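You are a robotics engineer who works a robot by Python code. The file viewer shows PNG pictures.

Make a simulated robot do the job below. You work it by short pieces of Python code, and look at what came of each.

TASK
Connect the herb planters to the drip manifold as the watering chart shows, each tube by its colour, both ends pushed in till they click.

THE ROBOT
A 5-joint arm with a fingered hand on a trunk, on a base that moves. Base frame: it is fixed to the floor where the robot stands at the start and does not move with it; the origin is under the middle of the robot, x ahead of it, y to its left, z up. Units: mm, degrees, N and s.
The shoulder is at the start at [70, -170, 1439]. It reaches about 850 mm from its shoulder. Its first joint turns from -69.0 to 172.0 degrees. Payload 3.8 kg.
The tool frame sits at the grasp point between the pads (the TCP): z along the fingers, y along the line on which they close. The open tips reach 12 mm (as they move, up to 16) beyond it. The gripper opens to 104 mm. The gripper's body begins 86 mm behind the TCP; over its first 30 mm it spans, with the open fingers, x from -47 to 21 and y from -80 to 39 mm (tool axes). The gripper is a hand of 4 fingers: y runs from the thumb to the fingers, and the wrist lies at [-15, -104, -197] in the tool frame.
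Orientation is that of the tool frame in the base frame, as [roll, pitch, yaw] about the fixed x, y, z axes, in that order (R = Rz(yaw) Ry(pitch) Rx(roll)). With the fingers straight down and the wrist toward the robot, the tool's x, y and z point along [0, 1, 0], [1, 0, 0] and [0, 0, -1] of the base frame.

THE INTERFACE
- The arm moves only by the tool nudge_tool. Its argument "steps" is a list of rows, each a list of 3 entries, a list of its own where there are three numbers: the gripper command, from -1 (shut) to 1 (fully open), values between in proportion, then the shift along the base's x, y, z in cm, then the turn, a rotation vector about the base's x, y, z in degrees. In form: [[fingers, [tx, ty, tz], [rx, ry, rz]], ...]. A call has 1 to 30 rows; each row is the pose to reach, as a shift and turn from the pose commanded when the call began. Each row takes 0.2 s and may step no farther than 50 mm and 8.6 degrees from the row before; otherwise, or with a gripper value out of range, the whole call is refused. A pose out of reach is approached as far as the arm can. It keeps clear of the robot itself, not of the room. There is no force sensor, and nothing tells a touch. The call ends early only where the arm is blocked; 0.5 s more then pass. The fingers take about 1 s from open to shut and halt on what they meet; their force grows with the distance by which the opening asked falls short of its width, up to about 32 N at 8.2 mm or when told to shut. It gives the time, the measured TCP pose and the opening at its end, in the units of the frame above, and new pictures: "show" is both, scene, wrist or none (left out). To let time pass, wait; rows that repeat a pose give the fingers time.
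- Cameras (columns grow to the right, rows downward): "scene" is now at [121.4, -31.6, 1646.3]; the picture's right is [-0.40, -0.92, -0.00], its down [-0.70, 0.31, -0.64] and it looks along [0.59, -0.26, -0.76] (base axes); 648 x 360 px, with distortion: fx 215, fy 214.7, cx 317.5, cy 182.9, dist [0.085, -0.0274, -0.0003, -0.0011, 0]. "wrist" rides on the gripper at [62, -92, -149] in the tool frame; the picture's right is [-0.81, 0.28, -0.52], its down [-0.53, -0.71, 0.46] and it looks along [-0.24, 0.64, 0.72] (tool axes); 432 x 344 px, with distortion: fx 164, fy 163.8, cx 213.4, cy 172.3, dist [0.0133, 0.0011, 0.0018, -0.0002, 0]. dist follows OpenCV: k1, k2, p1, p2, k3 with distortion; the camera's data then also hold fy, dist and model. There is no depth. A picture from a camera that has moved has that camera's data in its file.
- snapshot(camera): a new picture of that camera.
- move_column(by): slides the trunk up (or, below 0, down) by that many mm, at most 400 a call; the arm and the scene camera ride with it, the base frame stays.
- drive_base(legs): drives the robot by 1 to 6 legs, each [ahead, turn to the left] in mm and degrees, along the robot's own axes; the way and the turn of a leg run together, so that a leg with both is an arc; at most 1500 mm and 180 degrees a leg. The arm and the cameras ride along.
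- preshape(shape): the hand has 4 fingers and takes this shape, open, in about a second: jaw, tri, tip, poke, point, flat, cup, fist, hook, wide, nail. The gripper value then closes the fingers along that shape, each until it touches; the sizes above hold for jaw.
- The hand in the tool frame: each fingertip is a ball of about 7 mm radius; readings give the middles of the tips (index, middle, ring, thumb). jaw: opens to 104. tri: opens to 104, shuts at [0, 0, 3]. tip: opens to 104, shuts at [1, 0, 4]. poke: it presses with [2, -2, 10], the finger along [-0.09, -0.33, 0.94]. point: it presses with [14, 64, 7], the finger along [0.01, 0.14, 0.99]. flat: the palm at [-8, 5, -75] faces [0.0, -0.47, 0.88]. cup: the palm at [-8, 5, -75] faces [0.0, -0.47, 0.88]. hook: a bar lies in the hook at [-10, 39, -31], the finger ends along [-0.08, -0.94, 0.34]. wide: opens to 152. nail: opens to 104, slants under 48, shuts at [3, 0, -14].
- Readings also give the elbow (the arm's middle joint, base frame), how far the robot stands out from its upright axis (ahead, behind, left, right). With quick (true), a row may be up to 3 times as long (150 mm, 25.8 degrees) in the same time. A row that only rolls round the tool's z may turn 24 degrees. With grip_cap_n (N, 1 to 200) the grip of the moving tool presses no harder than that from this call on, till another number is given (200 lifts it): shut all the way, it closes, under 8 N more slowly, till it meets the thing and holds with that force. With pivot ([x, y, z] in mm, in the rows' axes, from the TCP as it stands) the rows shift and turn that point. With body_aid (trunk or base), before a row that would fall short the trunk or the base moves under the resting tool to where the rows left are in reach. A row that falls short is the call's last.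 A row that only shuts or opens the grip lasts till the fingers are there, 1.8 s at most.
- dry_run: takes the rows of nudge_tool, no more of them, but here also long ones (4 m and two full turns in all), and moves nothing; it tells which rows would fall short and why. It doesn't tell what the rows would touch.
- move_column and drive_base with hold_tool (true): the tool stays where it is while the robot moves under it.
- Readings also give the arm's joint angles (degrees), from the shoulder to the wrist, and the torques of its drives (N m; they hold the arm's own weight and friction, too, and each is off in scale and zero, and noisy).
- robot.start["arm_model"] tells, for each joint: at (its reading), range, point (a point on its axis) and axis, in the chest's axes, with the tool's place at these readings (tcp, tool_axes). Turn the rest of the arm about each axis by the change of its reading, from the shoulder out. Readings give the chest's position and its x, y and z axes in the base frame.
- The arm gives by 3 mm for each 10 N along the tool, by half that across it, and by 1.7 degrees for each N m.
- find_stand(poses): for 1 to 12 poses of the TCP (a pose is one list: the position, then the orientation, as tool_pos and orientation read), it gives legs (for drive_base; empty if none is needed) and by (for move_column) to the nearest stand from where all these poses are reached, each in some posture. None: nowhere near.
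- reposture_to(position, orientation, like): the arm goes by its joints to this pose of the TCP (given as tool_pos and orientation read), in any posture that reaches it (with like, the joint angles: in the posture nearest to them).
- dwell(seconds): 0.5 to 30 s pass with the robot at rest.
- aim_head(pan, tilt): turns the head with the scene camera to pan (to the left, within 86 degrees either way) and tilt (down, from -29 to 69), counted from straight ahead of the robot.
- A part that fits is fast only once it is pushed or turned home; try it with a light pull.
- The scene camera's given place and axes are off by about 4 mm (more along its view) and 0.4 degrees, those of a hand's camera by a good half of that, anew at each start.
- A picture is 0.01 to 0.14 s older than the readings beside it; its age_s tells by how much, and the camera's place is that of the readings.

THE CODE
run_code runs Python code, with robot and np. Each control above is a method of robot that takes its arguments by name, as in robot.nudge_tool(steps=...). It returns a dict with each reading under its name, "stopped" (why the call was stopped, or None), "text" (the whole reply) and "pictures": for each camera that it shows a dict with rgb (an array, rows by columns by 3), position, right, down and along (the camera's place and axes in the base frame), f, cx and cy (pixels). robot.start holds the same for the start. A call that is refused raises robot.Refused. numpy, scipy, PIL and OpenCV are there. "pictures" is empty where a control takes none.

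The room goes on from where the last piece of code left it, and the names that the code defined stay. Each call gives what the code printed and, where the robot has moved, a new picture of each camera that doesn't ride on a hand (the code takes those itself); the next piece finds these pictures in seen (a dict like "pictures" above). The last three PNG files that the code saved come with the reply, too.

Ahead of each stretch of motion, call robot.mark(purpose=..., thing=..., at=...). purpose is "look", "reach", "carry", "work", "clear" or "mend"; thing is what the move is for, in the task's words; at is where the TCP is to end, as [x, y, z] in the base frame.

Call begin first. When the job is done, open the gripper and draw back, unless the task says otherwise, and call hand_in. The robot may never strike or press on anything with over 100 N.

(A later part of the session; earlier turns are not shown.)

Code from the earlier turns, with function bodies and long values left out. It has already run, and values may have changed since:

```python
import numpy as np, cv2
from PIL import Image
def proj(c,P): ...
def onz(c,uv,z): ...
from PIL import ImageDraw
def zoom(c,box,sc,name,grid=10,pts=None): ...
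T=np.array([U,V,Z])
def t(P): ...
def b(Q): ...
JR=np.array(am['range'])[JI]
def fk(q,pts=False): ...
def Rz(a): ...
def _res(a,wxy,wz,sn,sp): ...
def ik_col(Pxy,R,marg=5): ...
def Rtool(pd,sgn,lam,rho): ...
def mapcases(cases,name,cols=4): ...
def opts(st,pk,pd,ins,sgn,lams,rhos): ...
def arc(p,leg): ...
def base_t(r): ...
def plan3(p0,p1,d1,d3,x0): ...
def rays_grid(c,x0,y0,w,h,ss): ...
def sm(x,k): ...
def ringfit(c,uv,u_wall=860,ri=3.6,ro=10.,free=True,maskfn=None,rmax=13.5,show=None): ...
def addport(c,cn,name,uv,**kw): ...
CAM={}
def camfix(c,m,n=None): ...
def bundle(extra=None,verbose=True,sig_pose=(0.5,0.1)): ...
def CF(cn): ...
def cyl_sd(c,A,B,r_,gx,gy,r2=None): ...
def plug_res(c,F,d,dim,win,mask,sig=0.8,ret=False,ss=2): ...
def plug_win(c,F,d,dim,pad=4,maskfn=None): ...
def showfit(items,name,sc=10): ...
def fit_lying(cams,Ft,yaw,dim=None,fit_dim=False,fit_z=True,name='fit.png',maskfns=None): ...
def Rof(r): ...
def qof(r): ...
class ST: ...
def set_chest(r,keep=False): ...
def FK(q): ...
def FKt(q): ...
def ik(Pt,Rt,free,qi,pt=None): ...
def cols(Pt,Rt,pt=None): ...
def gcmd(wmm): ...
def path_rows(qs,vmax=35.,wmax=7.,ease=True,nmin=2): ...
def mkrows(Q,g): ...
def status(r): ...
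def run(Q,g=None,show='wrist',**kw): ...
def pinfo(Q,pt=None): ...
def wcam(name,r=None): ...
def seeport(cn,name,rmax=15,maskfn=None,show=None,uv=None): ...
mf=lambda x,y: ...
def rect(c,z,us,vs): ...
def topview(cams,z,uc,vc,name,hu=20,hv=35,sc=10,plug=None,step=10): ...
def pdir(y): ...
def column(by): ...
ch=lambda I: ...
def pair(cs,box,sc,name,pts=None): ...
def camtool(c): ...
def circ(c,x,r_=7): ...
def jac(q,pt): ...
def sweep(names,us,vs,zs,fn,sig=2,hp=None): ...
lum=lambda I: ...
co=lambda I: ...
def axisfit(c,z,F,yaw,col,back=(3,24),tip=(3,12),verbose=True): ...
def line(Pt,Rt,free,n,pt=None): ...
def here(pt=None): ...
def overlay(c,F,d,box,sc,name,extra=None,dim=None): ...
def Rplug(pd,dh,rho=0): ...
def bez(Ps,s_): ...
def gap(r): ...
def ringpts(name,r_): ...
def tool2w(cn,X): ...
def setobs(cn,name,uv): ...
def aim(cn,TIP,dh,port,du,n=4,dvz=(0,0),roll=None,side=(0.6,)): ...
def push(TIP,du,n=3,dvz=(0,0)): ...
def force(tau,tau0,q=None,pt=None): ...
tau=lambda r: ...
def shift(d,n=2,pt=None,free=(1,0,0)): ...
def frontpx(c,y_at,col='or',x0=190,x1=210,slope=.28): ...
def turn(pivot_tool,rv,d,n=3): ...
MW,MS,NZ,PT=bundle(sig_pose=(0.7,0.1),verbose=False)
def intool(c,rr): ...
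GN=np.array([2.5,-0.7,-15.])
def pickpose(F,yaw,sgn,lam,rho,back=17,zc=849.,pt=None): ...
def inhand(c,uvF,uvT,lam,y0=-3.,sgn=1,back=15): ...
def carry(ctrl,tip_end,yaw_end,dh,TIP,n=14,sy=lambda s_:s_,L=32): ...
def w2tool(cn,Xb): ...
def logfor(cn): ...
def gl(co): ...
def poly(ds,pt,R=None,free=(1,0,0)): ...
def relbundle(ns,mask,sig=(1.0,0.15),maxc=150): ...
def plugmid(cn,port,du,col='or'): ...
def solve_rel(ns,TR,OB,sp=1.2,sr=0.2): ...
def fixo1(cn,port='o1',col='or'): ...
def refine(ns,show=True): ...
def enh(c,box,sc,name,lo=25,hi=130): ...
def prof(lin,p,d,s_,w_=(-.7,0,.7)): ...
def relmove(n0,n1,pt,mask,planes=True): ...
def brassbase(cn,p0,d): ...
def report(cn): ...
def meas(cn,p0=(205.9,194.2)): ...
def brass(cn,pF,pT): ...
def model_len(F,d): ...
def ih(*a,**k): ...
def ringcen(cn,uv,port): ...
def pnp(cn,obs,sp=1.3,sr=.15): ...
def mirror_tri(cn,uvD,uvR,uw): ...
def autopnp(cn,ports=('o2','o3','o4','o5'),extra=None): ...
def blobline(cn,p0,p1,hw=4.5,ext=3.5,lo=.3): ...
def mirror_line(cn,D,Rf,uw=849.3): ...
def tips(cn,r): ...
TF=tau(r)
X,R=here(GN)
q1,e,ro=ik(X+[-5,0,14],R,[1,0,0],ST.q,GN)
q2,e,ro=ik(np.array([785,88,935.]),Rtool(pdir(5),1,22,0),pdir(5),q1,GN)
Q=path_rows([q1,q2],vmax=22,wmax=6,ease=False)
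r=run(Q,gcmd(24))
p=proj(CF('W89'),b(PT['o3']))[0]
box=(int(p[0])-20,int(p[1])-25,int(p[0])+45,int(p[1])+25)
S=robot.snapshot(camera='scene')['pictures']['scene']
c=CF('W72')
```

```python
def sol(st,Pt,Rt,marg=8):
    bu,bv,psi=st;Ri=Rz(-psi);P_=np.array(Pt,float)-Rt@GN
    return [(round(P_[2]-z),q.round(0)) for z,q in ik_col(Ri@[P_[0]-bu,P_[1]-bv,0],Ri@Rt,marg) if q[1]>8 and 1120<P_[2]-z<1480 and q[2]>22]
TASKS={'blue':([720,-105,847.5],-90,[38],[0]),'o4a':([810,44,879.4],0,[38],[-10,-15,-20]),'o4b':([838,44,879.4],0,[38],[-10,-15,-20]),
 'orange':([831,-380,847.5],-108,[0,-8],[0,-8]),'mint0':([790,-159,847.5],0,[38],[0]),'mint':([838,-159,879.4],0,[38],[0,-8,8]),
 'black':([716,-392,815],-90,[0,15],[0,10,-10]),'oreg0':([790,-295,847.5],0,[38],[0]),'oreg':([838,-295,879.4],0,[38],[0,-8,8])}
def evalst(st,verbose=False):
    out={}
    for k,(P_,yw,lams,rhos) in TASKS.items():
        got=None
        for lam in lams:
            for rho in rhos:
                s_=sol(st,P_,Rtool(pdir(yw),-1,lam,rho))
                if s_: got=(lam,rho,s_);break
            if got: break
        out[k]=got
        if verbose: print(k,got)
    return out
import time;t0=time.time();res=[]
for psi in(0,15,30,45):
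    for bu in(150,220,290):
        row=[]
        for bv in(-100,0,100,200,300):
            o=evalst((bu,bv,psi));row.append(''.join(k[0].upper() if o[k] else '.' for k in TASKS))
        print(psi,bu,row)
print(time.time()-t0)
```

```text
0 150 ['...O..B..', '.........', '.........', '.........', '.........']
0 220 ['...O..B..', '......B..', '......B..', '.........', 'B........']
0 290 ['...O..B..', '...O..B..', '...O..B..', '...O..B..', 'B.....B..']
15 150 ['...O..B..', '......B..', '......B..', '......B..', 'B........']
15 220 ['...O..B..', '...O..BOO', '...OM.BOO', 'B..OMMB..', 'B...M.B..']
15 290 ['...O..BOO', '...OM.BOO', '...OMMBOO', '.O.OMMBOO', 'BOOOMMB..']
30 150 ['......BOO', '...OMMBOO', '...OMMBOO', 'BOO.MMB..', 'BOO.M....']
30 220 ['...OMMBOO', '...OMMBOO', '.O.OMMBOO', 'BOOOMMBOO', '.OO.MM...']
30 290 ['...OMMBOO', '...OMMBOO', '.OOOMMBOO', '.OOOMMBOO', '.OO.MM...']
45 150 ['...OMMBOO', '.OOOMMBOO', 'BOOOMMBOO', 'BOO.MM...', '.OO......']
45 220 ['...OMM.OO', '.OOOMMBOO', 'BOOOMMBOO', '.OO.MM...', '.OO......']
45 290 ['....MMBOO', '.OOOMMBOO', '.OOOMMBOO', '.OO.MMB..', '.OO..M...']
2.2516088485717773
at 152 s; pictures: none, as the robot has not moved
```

```python
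for psi in(28,34,40,46):
    for bu in(160,200,240):
        row=[]
        for bv in(60,100,140,180,220):
            o=evalst((bu,bv,psi));row.append(''.join(k[0].upper() if o[k] else '.' for k in TASKS))
        print(psi,bu,row)
for st in[(200,160,36),(190,110,43)]:
    print(st);evalst(st,True)
```

```text
28 160 ['...OMMBOO', '...OMMBOO', 'B..OMMBOO', 'BO.OMMB..', 'BOO.MMB..']
28 200 ['...OMMBOO', '...OMMBOO', 'BO.OMMBOO', 'BOOOMMBOO', 'BOOOMMB..']
28 240 ['...OMMBOO', '.O.OMMBOO', 'BOOOMMBOO', 'BOOOMMBOO', 'BOOOMMBOO']
34 160 ['...OMMBOO', 'BO.OMMBOO', 'BOOOMMBOO', 'BOOOMMBO.', 'BOO.MMB..']
34 200 ['.O.OMMBOO', 'BOOOMMBOO', 'BOOOMMBOO', 'BOOOMMBOO', 'BOOOMMB..']
34 240 ['.OOOMMBOO', '.OOOMMBOO', 'BOOOMMBOO', 'BOOOMMBOO', '.OOOMMB.O']
40 160 ['BOOOMMBOO', 'BOOOMMBOO', 'BOOOMMBOO', 'BOOOMMB..', 'BOO.MMB..']
40 200 ['.OOOMMBOO', 'BOOOMMBOO', 'BOOOMMBOO', 'BOOOMMB..', 'BOO.MMB..']
40 240 ['.OOOMMBOO', 'BOOOMMBOO', 'BOOOMMBOO', '.OOOMMB.O', '.OO.MM...']
46 160 ['BOOOMMBOO', 'BOOOMMBOO', 'BOOOMMB..', 'BOO.MMB..', 'BOO.MM...']
46 200 ['BOOOMMBOO', 'BOOOMMBOO', 'BOOOMM..O', 'BOO.MM...', '.OO.MMB..']
46 240 ['BOOOMMBOO', 'BOOOMMBOO', '.OOOMM..O', '.OOOMMB..', '.OO.MMB..']
(200, 160, 36)
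blue (38, 0, [(1266, array([-38.,  63., 117., -85.,  62.]))])
o4a (38, -10, [(1271, array([-37.,  75.,  96.,  11.,  20.]))])
o4b (38, -10, [(1243, array([-35.,  80.,  94.,  13.,  25.]))])
orange (0, -8, [(1259, array([-50.,  76.,  45.,   9., 117.]))])
mint0 (38, 0, [(1310, array([-44.,  70.,  64.,  38.,   8.]))])
mint (38, 0, [(1294, array([-43.,  77.,  61.,  41.,  15.]))])
black (0, 0, [(1287, array([-49.,  65.,  36.,  32.,  94.]))])
oreg0 (38, 0, [(1229, array([-43.,  74.,  32.,  70.,  12.]))])
oreg (38, 0, [(1186, array([-42.,  82.,  27.,  75.,  20.]))])
(190, 110, 43)
blue (38, 0, [(1275, array([-38.,  61., 117., -89.,  65.]))])
o4a (38, -10, [(1303, array([-36.,  68.,  93.,   8.,  17.]))])
o4b (38, -10, [(1277, array([-35.,  73.,  91.,   9.,  22.]))])
orange (0, -8, [(1312, array([-45.,  67.,  43.,   5., 112.]))])
mint0 (38, 0, [(1348, array([-42.,  63.,  62.,  35.,   5.]))])
mint (38, 0, [(1336, array([-41.,  70.,  59.,  37.,  12.]))])
black (0, 0, [(1339, array([-44.,  57.,  32.,  29.,  90.]))])
oreg0 (38, 0, [(1285, array([-42.,  66.,  31.,  65.,   8.]))])
oreg (38, 0, [(1256, array([-41.,  73.,  28.,  69.,  16.]))])
at 152 s; pictures: none, as the robot has not moved
```

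```python
st2=(215,130,38);evalst(st2,True)
qB=sol(st2,[720,-105,847.5],Rtool(pdir(-90),-1,38,0))[0][1]
X,R=here(GN);qm,e,ro=ik(X+[-25,15,50],R,[1,0,0],ST.q,GN)
Q=path_rows([0.5*qm+0.5*(0.75*ST.q+0.25*qB),qB],vmax=45,wmax=8.3);print(len(Q))
HP=np.array([[2,20,-14],[2,-20,-15],[5,55,-50],[-28,45,-50],[62,-92,-149],[24,40,-90],[-47,40,-90],[0,-68,-60],[-15,-104,-197]],float)
for q in Q:
    P,R=FKt(q);W=P+HP@R.T;print(q.round(0),'GN',(P+R@GN).round(0),'max u',W[:,0].max().round(0),'min z',W[:,2].min().round(0))
print(robot.dry_run(steps=mkrows(Q,ST.g))['text'])
p0=base_t(ST.r);Pq,Rq=fk(qB);Wc=Pq+HP@Rq.T
for d1,d3 in[(-150,-60),(-150,0),(-200,0),(-200,60)]:
    legs=plan3(p0,st2,d1,d3,[55,-300,-45]);p=p0;mx=0;tr=[]
    for l in legs:
        for k in range(10):
            p=arc(p,(l[0]/10,l[1]/10));W=Wc@Rz(p[2]).T+[p[0],p[1],0];mx=max(mx,W[:,0].max())
        tr.append(p.round(0).tolist())
    print(legs,tr,round(mx))
```

```text
blue (38, 0, [(1252, array([-39.,  63., 123., -92.,  64.]))])
o4a (38, -10, [(1284, array([-37.,  72.,  99.,   6.,  17.]))])
o4b (38, -10, [(1259, array([-36.,  77.,  97.,   7.,  22.]))])
orange (0, -8, [(1310, array([-44.,  69.,  47.,   4., 110.]))])
mint0 (38, 0, [(1338, array([-44.,  66.,  67.,  33.,   5.]))])
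mint (38, 0, [(1327, array([-43.,  72.,  65.,  35.,  12.]))])
black (0, 0, [(1334, array([-45.,  59.,  37.,  27.,  88.]))])
oreg0 (38, 0, [(1282, array([-44.,  68.,  38.,  63.,   7.]))])
oreg (38, 0, [(1258, array([-42.,  75.,  34.,  66.,  14.]))])
14
[-41.  59.  78. -55. 151.] GN [784.  93. 943.] max u 786.0 min z 939.0
[-45.  61.  84. -61. 149.] GN [779. 105. 958.] max u 783.0 min z 953.0
[-46.  63.  92. -68. 145.] GN [775. 139. 969.] max u 786.0 min z 964.0
[-46.  63. 100. -74. 138.] GN [770. 176. 977.] max u 789.0 min z 972.0
[-46.  63. 105. -78. 130.] GN [765. 203. 985.] max u 792.0 min z 980.0
[-46.  63. 109. -82. 122.] GN [760. 224. 993.] max u 794.0 min z 988.0
[-45.  63. 112. -84. 114.] GN [ 755.  240. 1001.] max u 796.0 min z 996.0
[-44.  63. 115. -87. 106.] GN [ 752.  253. 1008.] max u 798.0 min z 1004.0
[-44.  63. 118. -88.  98.] GN [ 750.  264. 1015.] max u 800.0 min z 1012.0
[-43.  63. 119. -90.  90.] GN [ 750.  274. 1023.] max u 803.0 min z 1020.0
[-42.  63. 121. -91.  82.] GN [ 751.  281. 1030.] max u 807.0 min z 1028.0
[-40.  63. 122. -92.  73.] GN [ 753.  287. 1037.] max u 811.0 min z 1036.0
[-39.  63. 123. -92.  67.] GN [ 756.  291. 1042.] max u 815.0 min z 1042.0
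[-39.  63. 123. -92.  64.] GN [ 758.  293. 1044.] max u 817.0 min z 1044.0
every row is in reach
fingertips at the last pose, as now bent (base frame): [[829.0, -12.0, 1041.0], [815.0, 10.0, 1074.0], [809.0, 6.0, 1091.0], [796.0, 9.0, 1042.0]]
[[-150, np.float64(63.4)], [np.float64(-300.7), 0], [-60, np.float64(-54.2)]] [[228.0, 483.0, 92.0], [239.0, 182.0, 92.0], [215.0, 130.0, 38.0]] 851
[[-150, np.float64(59.8)], [np.float64(-354.6), 0], [0, np.float64(-50.6)]] [[224.0, 484.0, 89.0], [215.0, 130.0, 89.0], [215.0, 130.0, 38.0]] 849
[[-200, np.float64(63.2)], [np.float64(-311.9), 0], [0, np.float64(-54.0)]] [[204.0, 442.0, 92.0], [215.0, 130.0, 92.0], [215.0, 130.0, 38.0]] 839
[[-200, np.float64(59.7)], [np.float64(-365.7), 0], [60, np.float64(-50.5)]] [[199.0, 444.0, 88.0], [189.0, 78.0, 88.0], [215.0, 130.0, 38.0]] 836
at 152 s; pictures: scene
```

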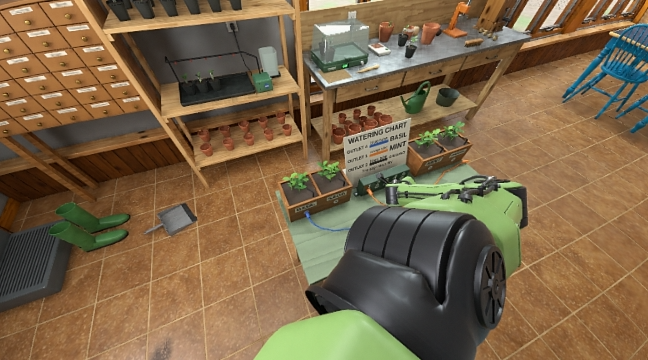

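```python
robot.mark(purpose='reach',thing='blue tube, right plug',at=b([720,-105,900]).round().tolist())
r=run(Q,gcmd(22),show='none')
legs=[[float(a),float(bb)] for a,bb in plan3(base_t(r),st2,-150,0,[55,-300,-45])];print(legs)
r=robot.drive_base(legs=legs);print(r['stopped'],r['time_s'],base_t(r),r['chest position'],r['head pan, tilt'])
set_chest(r);ST.r=r;status(r)
CAM['S90']=r['pictures']['scene'];c=wcam('W90')
Image.fromarray(c['rgb']).resize((1296,1032),Image.LANCZOS).save('b.png')
Image.fromarray(CAM['S90']['rgb']).resize((1620,900),Image.LANCZOS).save('a.png')
```

```text
t 155.7 stop None | tcp [ 754.3  283.6 1032.7] err [-2.5  2.2 -1.5] rot err [ 0.14  0.24 -0.18] | w 21.3 tips [2.7, 18.1, -14.4] [2.0, -19.8, -15.1]
   q [-39.   62.6 123.2 -92.3  63.8] dq [ 0.  -0.4  0.2 -0.3 -0.2] tau [ 1.95  9.17  2.83 -0.26 -0.04]
[[-150.0, 59.8], [-354.6, 0.0], [0.0, -50.6]]
None 163.1 [208.15466292 135.89527698  36.8       ] [245.2, 48.2, 1449.7] [-52.1, 51.9]
t 163.1 stop None | tcp [ 706.7 -126.5 1031.5] err [-2.6  0.6 -1.9] rot err [ 0.2   0.25 -0.19] | w 21.3 tips [2.7, 18.1, -14.4] [2.0, -19.8, -15.1]
   q [-38.9  62.5 123.2 -92.3  63.8] dq [ 0.1 -0.5  0.2 -0.3 -0.2] tau [ 1.66  9.43  3.43 -0.41 -0.02]
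at 163 s; pictures: scene, b.png, a.png
```

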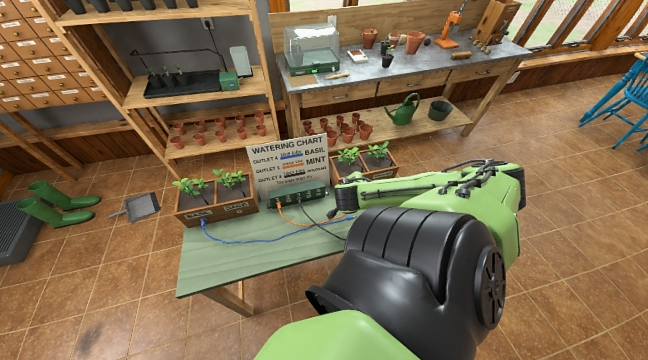

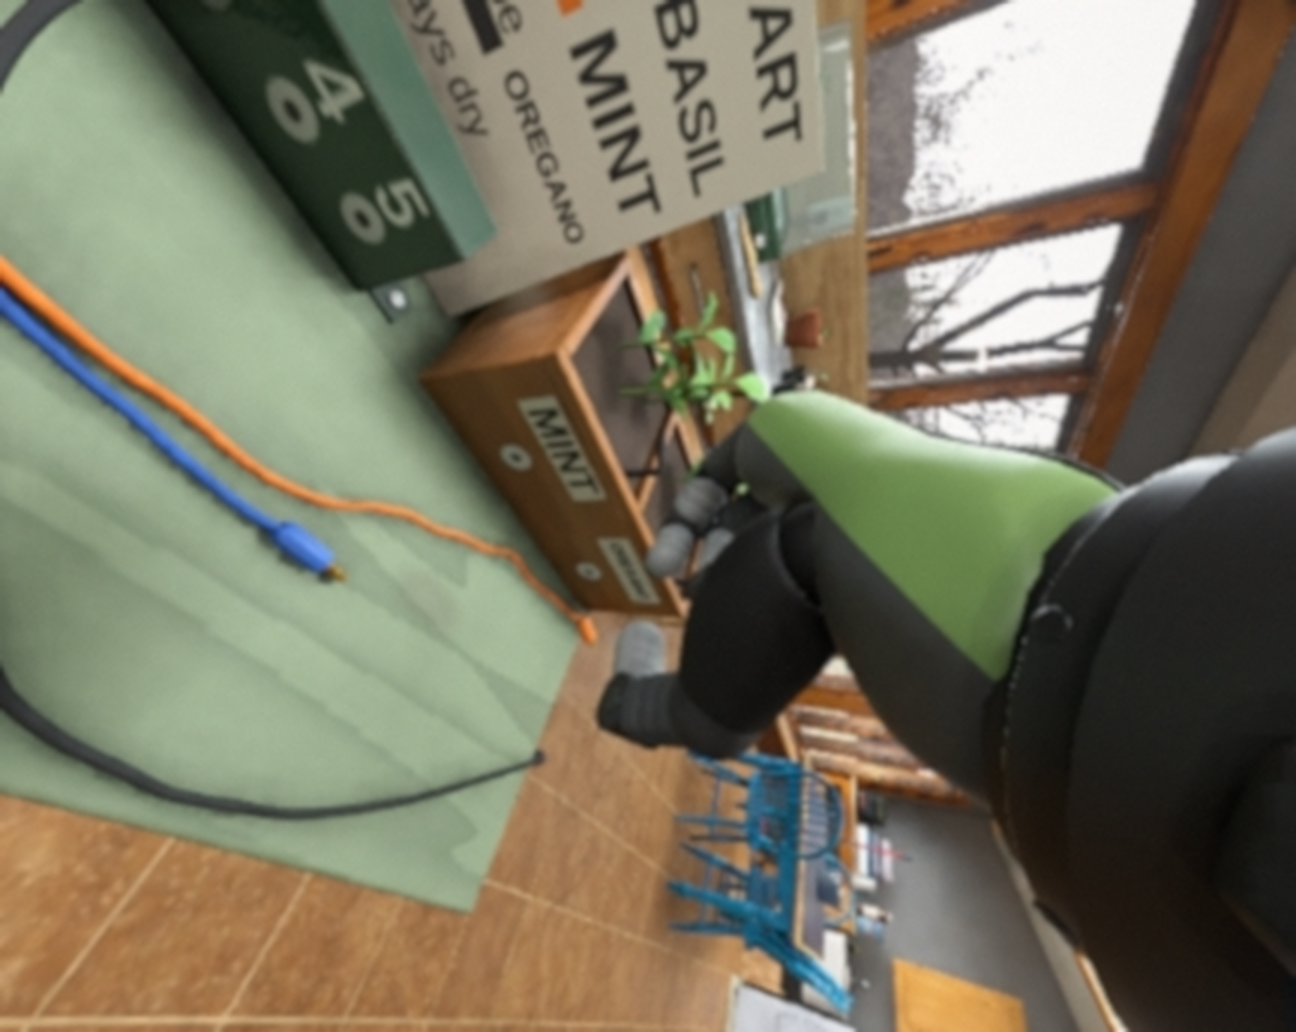

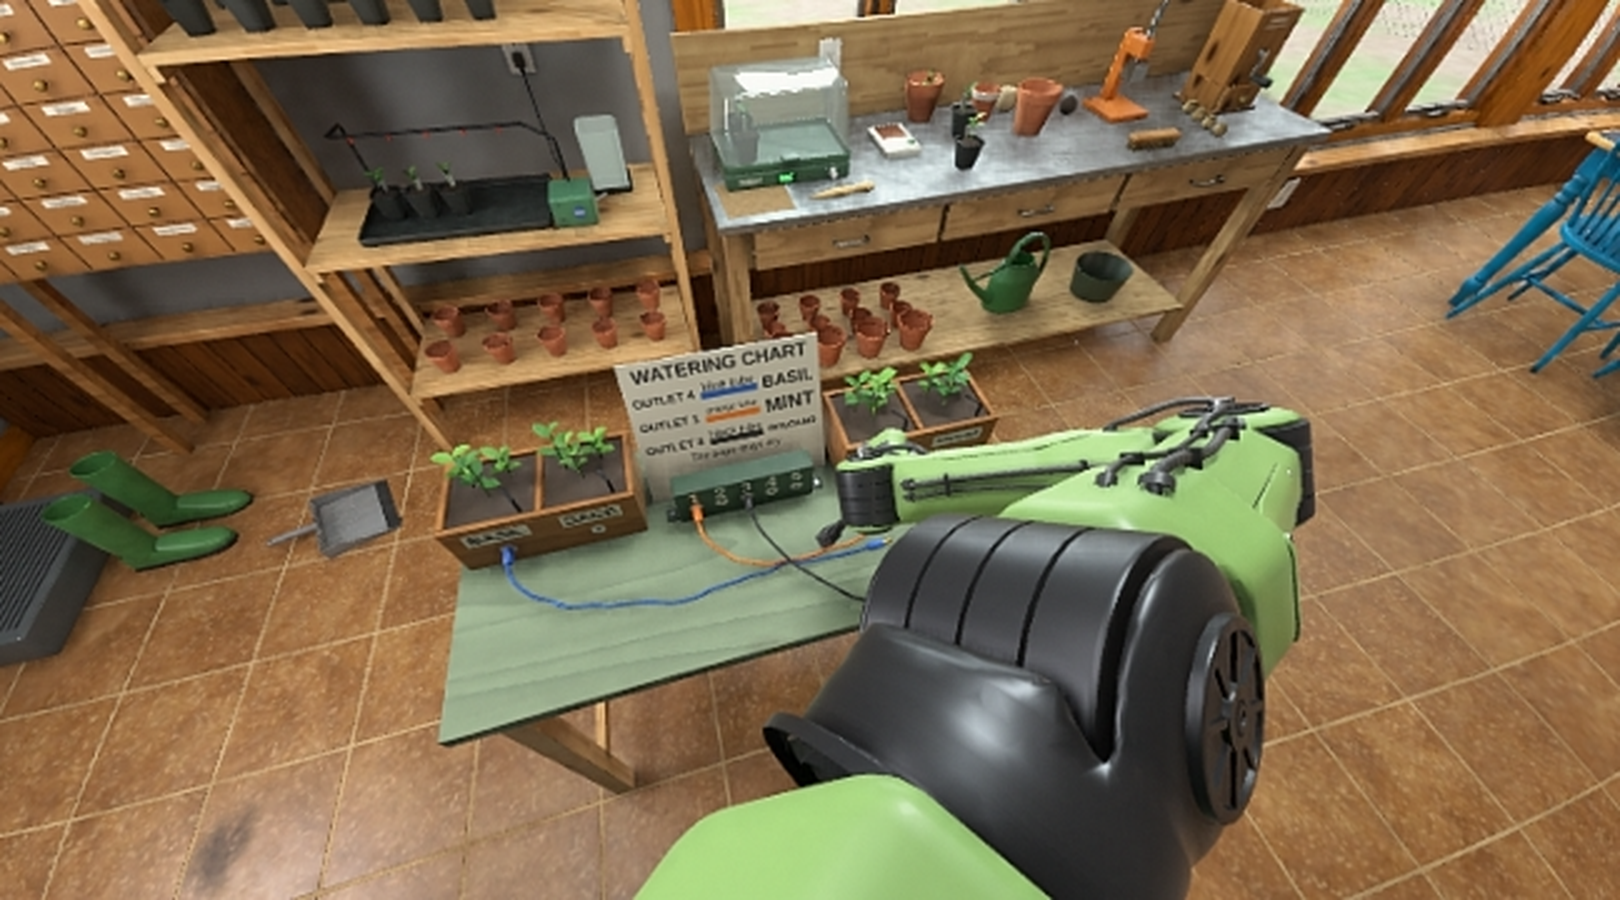

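```python
cf=CF('W90');print(t(cf['position']).round(1))
obs={}
for k,uv in dict(o4=(97.5,36.5),o5=(120.5,72.5),mint=(171.5,152.3),oreg=(196,190.3)).items():
    p_,P_,x_,e_=ringfit(cf,uv,u_wall=849.,rmax=14.5,free=False,ri=3.6,ro=10.9);obs[k]=p_;print(k,p_.round(2),P_.round(1),PT[k].round(1),round(e_,1))
overlay(cf,b(PT['o3']),b([1,0,0]),(60,0,215,225),5,'a.png',extra=[ringpts(n,11) for n in ['o4','o5','mint','oreg']])
topview([cf],846.5,720,-110,'b.png',hu=45,hv=60,sc=8,plug=(720,-119,-90))
```

```text
[ 620.    18.6 1111.7]
o4 [97.27 36.54] [849.   44.3 880.5] [849.   43.9 879.4] 5.0
o5 [120.55  72.58] [8.490e+02 3.000e-01 8.802e+02] [ 8.490e+02 -2.000e-01  8.794e+02] 5.0
mint [171.6  152.02] [ 849.  -159.1  879.2] [ 847.7 -158.9  879.2] 2.9
oreg [195.96 189.87] [ 849.  -295.4  879. ] [ 847.7 -295.5  879.3] 3.0
at 163 s; pictures: a.png, b.png
```

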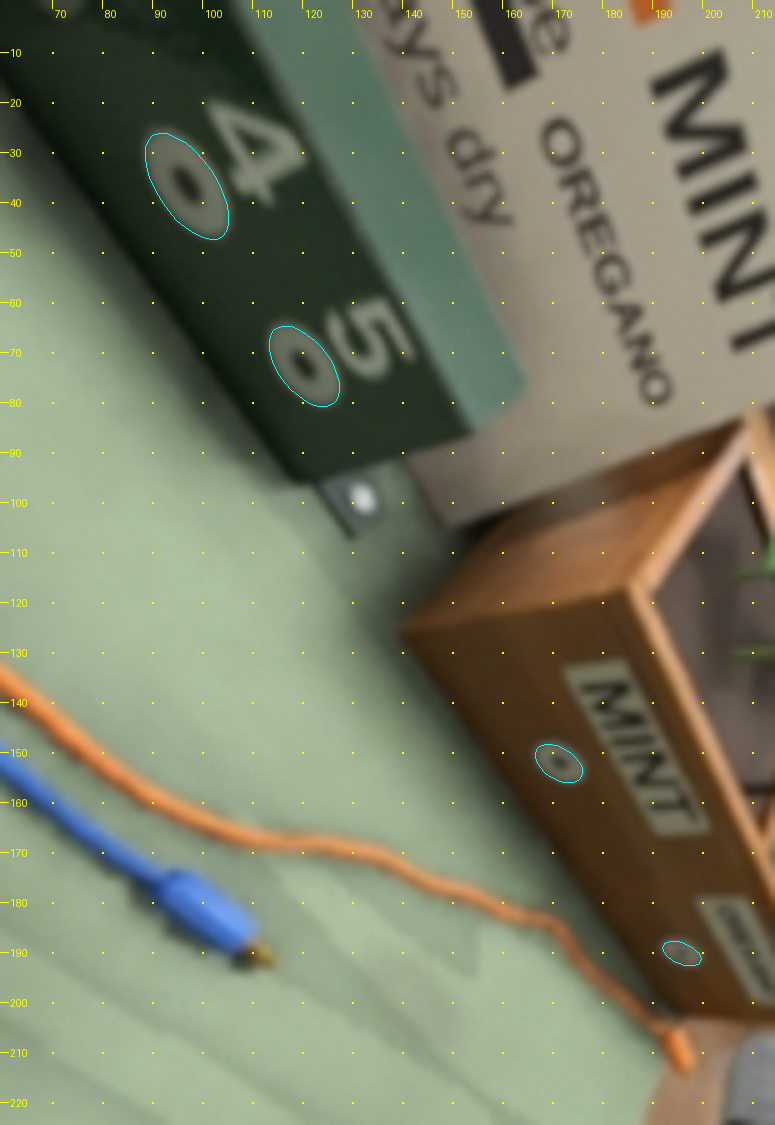

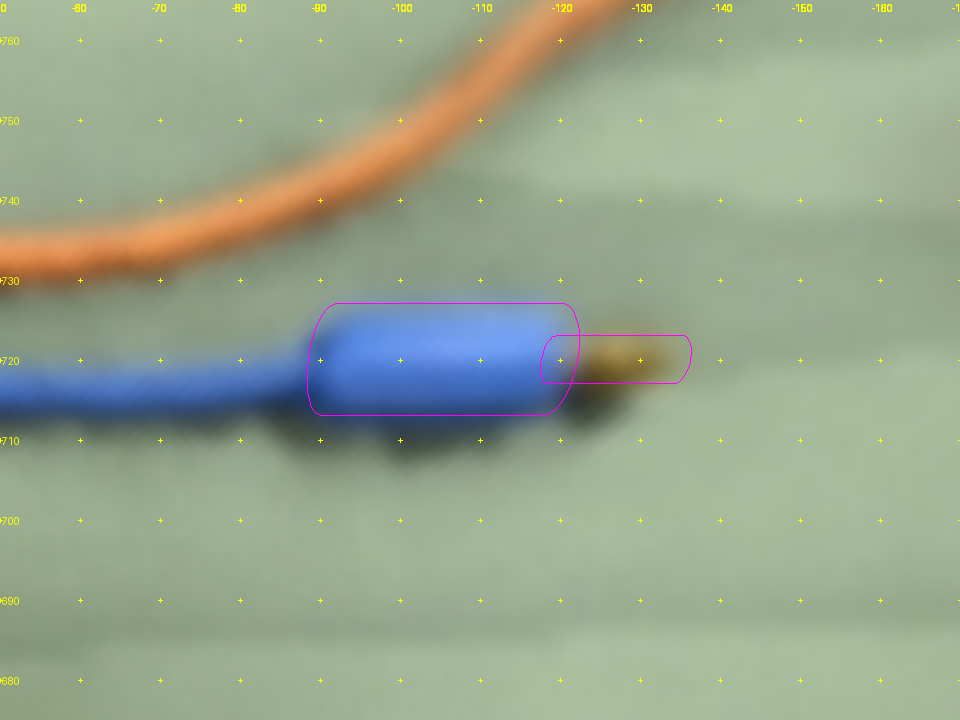

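```python
PT['mint']=np.array([849.,-159.1,879.3]);PT['oreg']=np.array([849.,-295.4,879.3])
ims=[]
for lam,back in[(30,14),(35,14),(38,14),(38,18),(42,14),(42,18)]:
    d9=np.array([-np.cos(np.radians(lam)),0,np.sin(np.radians(lam))]);F9=np.array([3,-1.5,-13.5])+back*d9
    overlay(camtool(CAM['W56']),F9,d9,(190,170,245,235),9,'a.png');im=Image.open('a.png');ImageDraw.Draw(im).text((30,30),f'{lam} {back}',fill='red');ims.append(np.array(im))
Image.fromarray(np.vstack([np.hstack(ims[:3]),np.hstack(ims[3:])])).save('a.png')
for lam in(35,38,42):
    print(lam,cols(np.array([719.4,-103.5,847.5]),Rtool(pdir(-88.5),-1,lam,0),GN),[ (rho,cols(np.array([825,44,879.4]),Rtool(pdir(0),-1,lam,rho),GN)) for rho in(-8,-12,-16)])
```

```text
35 [(np.float64(1263.0), array([-38.9,  63. , 121.6, -85.8,  64.2]))] [(-8, [(np.float64(1251.4), array([-38.2,  82.1,  99.8,   6.2,  27.1]))]), (-12, [(np.float64(1253.6), array([-36.4,  78.5,  97.6,  10.5,  26. ]))]), (-16, [(np.float64(1255.5), array([-34.7,  75.1,  95.1,  14.9,  25.2]))])]
38 [(np.float64(1247.6), array([-37.9,  63.7, 123.6, -90.4,  62.1]))] [(-8, [(np.float64(1256.2), array([-36.9,  78.6, 100.3,   4.5,  22.3]))]), (-12, [(np.float64(1259.8), array([-35.2,  75. ,  97.8,   9. ,  21.2]))]), (-16, [(np.float64(1262.9), array([-33.5,  71.7,  95.2,  13.6,  20.5]))])]
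42 [(np.float64(1225.7), array([-36.4,  64.7, 126.2, -96.4,  59.1]))] [(-8, [(np.float64(1264.1), array([-35. ,  73.5, 100.4,   3. ,  15.4]))]), (-12, [(np.float64(1269.3), array([-33.4,  70. ,  97.6,   7.7,  14.5]))]), (-16, [(np.float64(1273.9), array([-31.8,  66.8,  94.6,  12.6,  14. ]))])]
at 163 s; pictures: a.png
```

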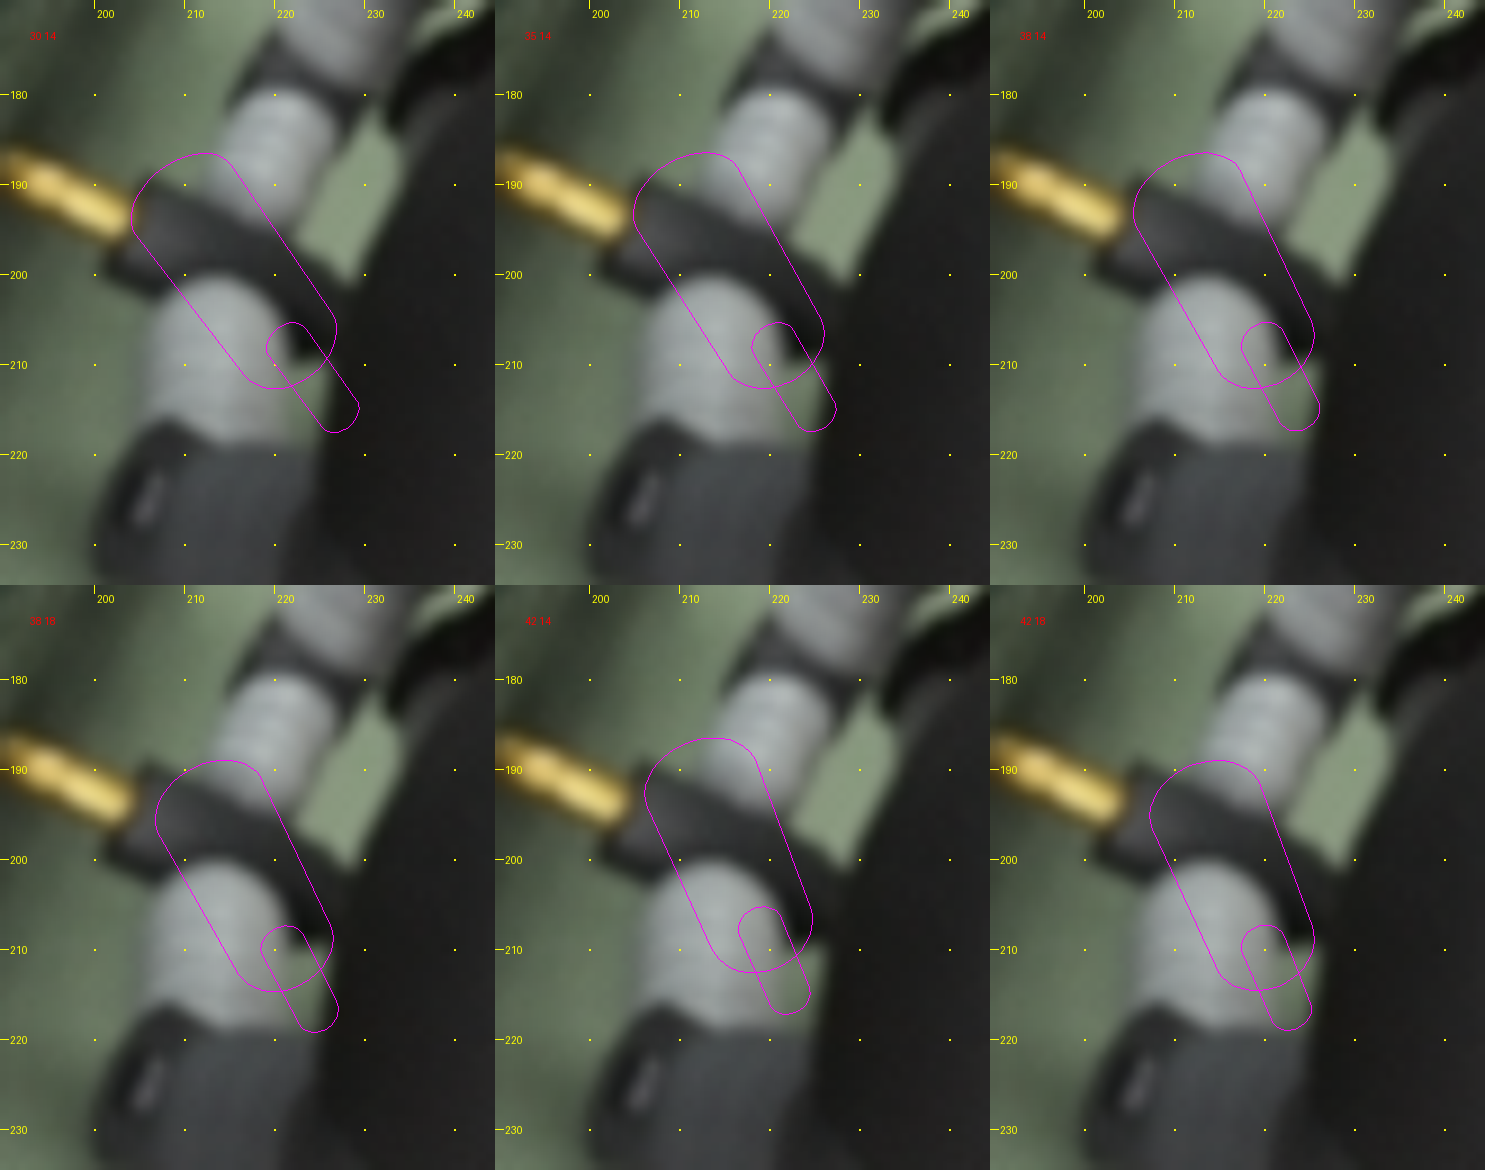

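```python
ST.off=np.array([-1.8,1.2,-2.3])
pd=pdir(-88.5);Pg=np.array([719.8,-118.5,847.5])-13*pd;Rp=Rtool(pd,-1,38,0)
qh,h=pickpose([719.8,-118.5],-88.5,-1,38,0,back=13,zc=847.5,pt=GN)
Q=path_rows([qh],ease=False);pinfo(Q,GN)
r=run(Q,gcmd(22),show='none')
r=column(-(h-24));c=wcam('W91');TF=tau(r)
def gn(cn,r): 
    a=[t(r['tool_pos'])+T@Rof(r)@GN,t(tool2w(cn,GN)[0]),(lambda P,R:P+R@GN)(*FKt(qof(r)))];print('GN tcp/cam/joints',np.round(a,1).tolist(),'mean',np.mean(a,0).round(1),'cmd',here(GN)[0].round(1));return np.mean(a,0)
gn('W91',r)
Image.fromarray(c['rgb']).resize((1296,1032),Image.LANCZOS).save('b.png')
topview([CF('W91')],846.5,720,-110,'a.png',hu=35,hv=45,sc=10,plug=(719.8,-118.5,-88.5))
```

```text
hover h 196.9 [-38.2  63.9 122.8 -89.3  62.4] 0.0 0.0
[ 715. -111. 1045.] x [ 0.    0.78 -0.62] y [ 1. -0. -0.] q [-39.  63. 123. -91.  63.]
[ 721. -107. 1047.] x [-0.02  0.79 -0.62] y [1.   0.03 0.  ] q [-38.  64. 123. -89.  62.]
t 163.8 stop None | tcp [ 720.1 -118.2 1034.1] err [-2.1 -0.3 -2.3] rot err [ 0.09  0.24 -0.18] | w 21.3 tips [2.7, 18.1, -14.4] [2.0, -19.8, -15.1]
   q [-38.   63.3 122.8 -89.6  62. ] dq [ 0.19 -0.56  0.04 -0.25 -0.38] tau [ 1.92 10.38  2.86 -0.27  0.03]
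t 166.3 stop None | tcp [ 720.9 -118.6  862.6] err [-1.3 -0.7 -0.9] rot err [ 0.09  0.24 -0.18] | w 21.3 tips [2.7, 18.1, -14.4] [2.0, -19.8, -15.1]
   q [-38.   63.3 122.9 -89.7  62. ] dq [ 0.19 -0.56  0.14 -0.35 -0.38] tau [ 1.83  9.3   2.76 -0.2   0.03]
   chest [244.5, 47.3, 1278.3] [ 245.2   48.2 1276.8]
GN tcp/cam/joints [[720.0, -107.5, 872.9], [718.2, -106.5, 872.0], [718.8, -106.0, 872.6]] mean [ 719.  -106.7  872.5] cmd [ 721.3 -106.7  873.8]
at 166 s; pictures: scene, b.png, a.png
```

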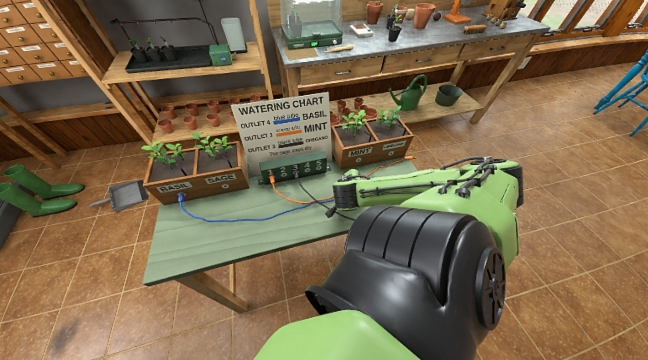

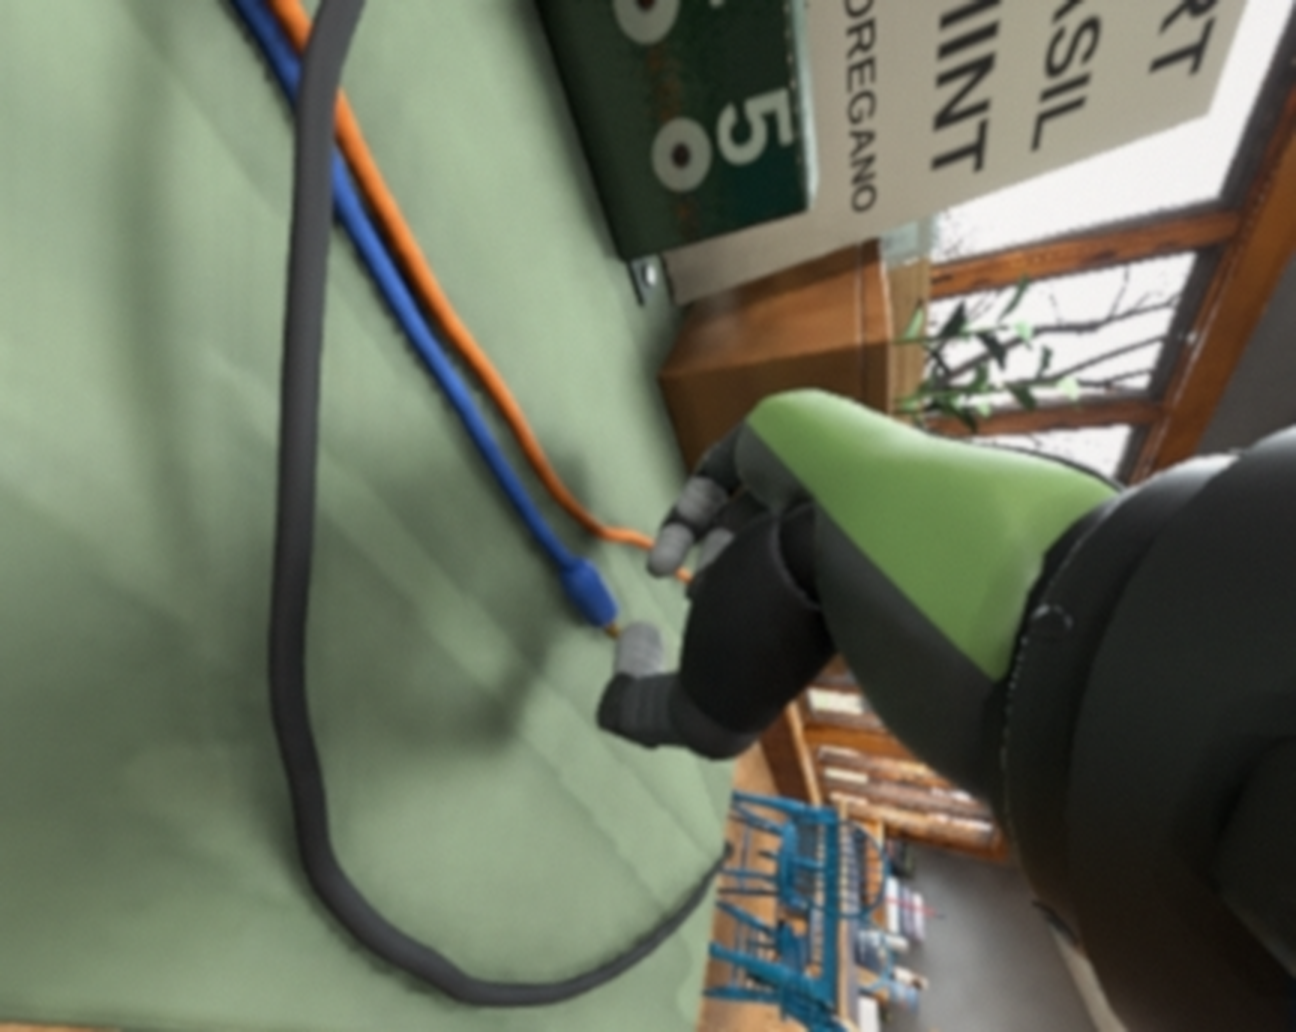

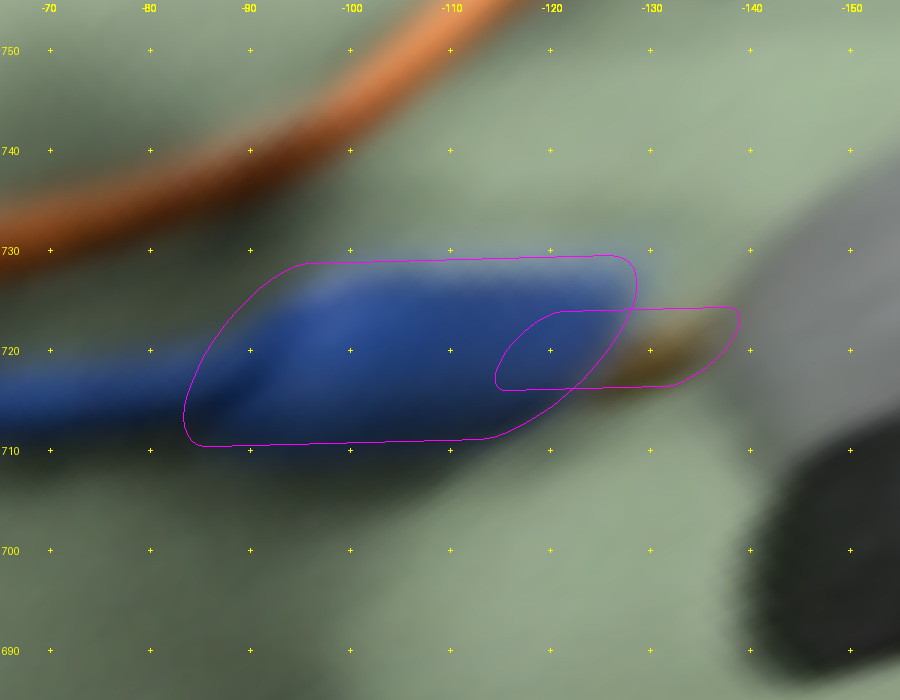

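```python
robot.mark(purpose='reach',thing='blue tube, right plug',at=b([720,-118,838]).round().tolist())
r=column(-25);c=wcam('W92');force(tau(r),TF,pt=GN);gn('W92',r)
F9=b([719.4,-118.5,846.5]);overlay(CF('W92'),F9,b(pd),(185,165,250,235),14,'a.png')
topview([CF('W92')],846.5,720,-110,'b.png',hu=35,hv=45,sc=10,plug=(719.4,-118.5,-88.5))
```

```text
t 167.3 stop None | tcp [ 719.2 -117.5  839.3] err [-3.1  0.4  0.8] rot err [ 0.3   0.17 -0.22] | w 21.8 tips [2.7, 18.1, -14.4] [2.0, -19.8, -15.1]
   q [-38.1  63.4 122.9 -89.6  62.3] dq [ 0.09 -0.46  0.14 -0.25 -0.08] tau [0.28 9.23 2.74 0.05 0.08]
   chest [243.5, 48.7, 1252.5] [ 245.2   48.2 1251.8]
F on hand [ 0.2 -0.4  2.7] +- [1.1 0.6 1.1] resid [-1.08  0.69  0.08  0.01  0.02]
GN tcp/cam/joints [[718.3, -106.3, 849.6], [718.4, -105.7, 848.7], [719.0, -106.0, 847.6]] mean [ 718.6 -106.   848.6] cmd [ 721.3 -106.7  848.8]
at 167 s; pictures: scene, a.png, b.png
```

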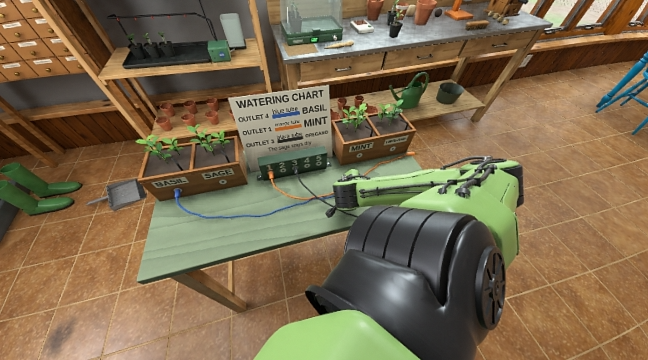

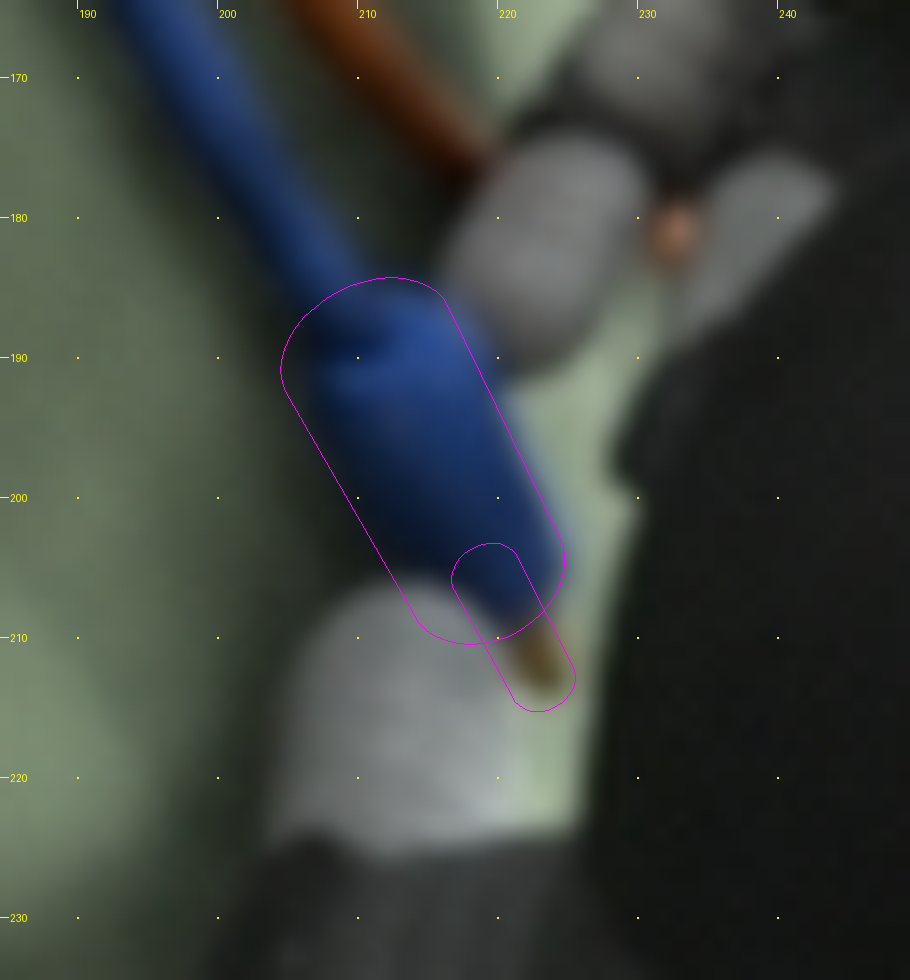

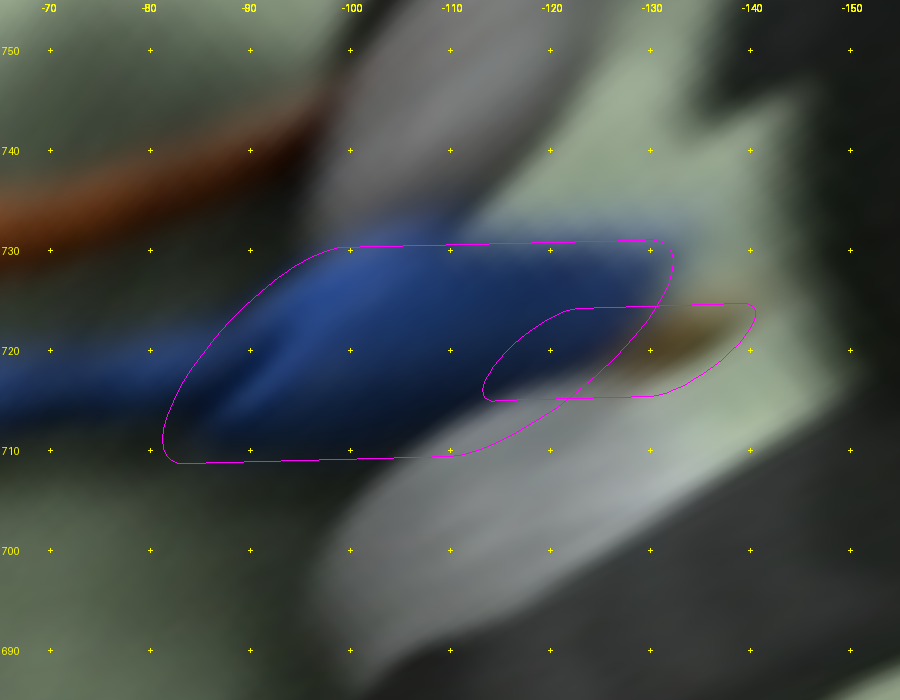

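```python
q1=poly([[0.5,0,-1]],GN,free=pd)[0]
r=run([q1,q1,q1],[gcmd(22),-1,-1],grip_cap_n=6);c=wcam('W93',r);print(gap(r));force(tau(r),TF,pt=GN);gn('W93',r)
pair([CAM['W92'],CAM['W93']],(190,172,240,228),15,'a.png')
```

```text
t 168.5 stop None | tcp [ 721.8 -117.   839.5] err [-0.9  0.9  2. ] rot err [ 0.3  -0.13 -0.3 ] | w 14.8 tips [2.9, 14.9, -13.1] [2.9, -13.6, -15.4]
   q [-37.8  63.3 122.8 -89.7  62.1] dq [ 0.12 -0.26  0.3  -0.48  0.16] tau [-0.85  6.65  2.88  0.11 -0.04]
28.5
F on hand [ 4.4 -1.   6.3] +- [1.1 0.6 1.1] resid [-0.3   0.26  0.02  0.02 -0.09]
GN tcp/cam/joints [[720.9, -105.9, 849.8], [720.9, -106.6, 848.9], [720.1, -105.7, 848.1]] mean [ 720.7 -106.   848.9] cmd [ 721.8 -106.7  847.8]
at 169 s; pictures: scene, a.png
```

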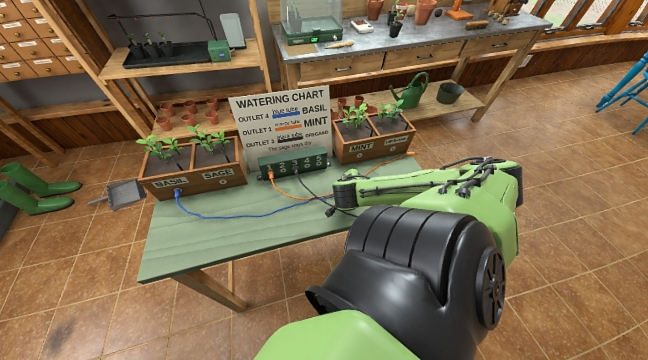

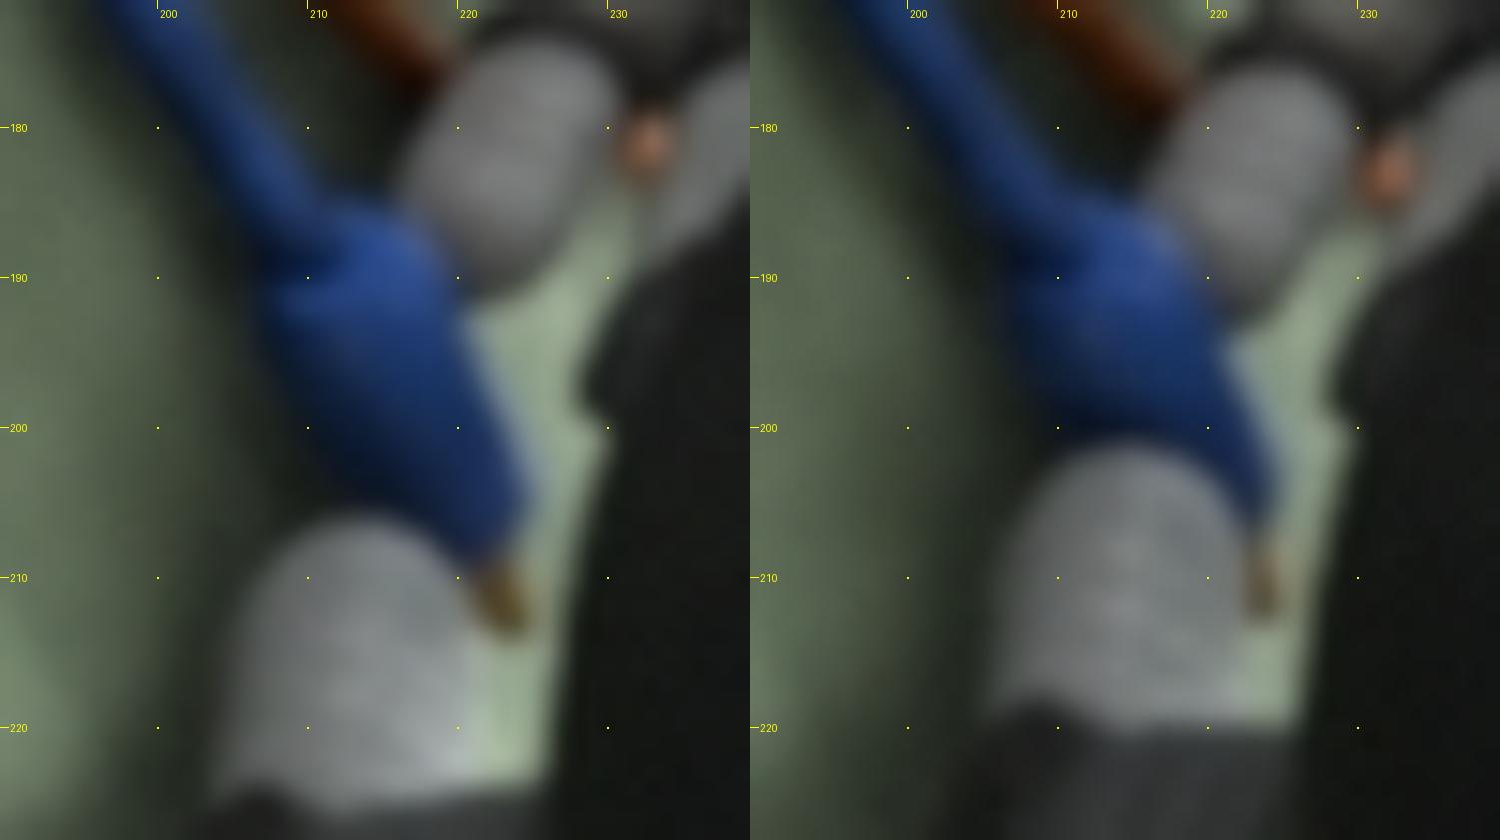

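```python
q1=poly([[-0.5,0,2.5]],GN,free=pd)[0]
r=run([q1,q1],-1,grip_cap_n=6);c=wcam('W94',r);print(gap(r));force(tau(r),TF,pt=GN);gn('W94',r)
pair([CAM['W93'],CAM['W94']],(190,172,240,228),15,'a.png')
```

```text
t 169.4 stop None | tcp [ 719.2 -117.   839.8] err [-3.1  0.9 -0.2] rot err [ 0.3   0.18 -0.24] | w 10.6 tips [3.1, 12.2, -13.6] [3.0, -12.2, -15.4]
   q [-38.3  63.7 123.2 -89.8  62.7] dq [ 0.19 -0.59  0.17 -0.32 -0.25] tau [ 0.55  9.25  2.83 -0.29 -0.01]
24.4
F on hand [1.4 0.2 0.5] +- [1.1 0.6 1.1] resid [-0.68  0.47  0.05  0.01 -0.02]
GN tcp/cam/joints [[718.3, -105.9, 850.1], [719.4, -106.9, 849.7], [718.7, -105.7, 849.0]] mean [ 718.8 -106.2  849.6] cmd [ 721.3 -106.7  850.3]
at 169 s; pictures: scene, a.png
```

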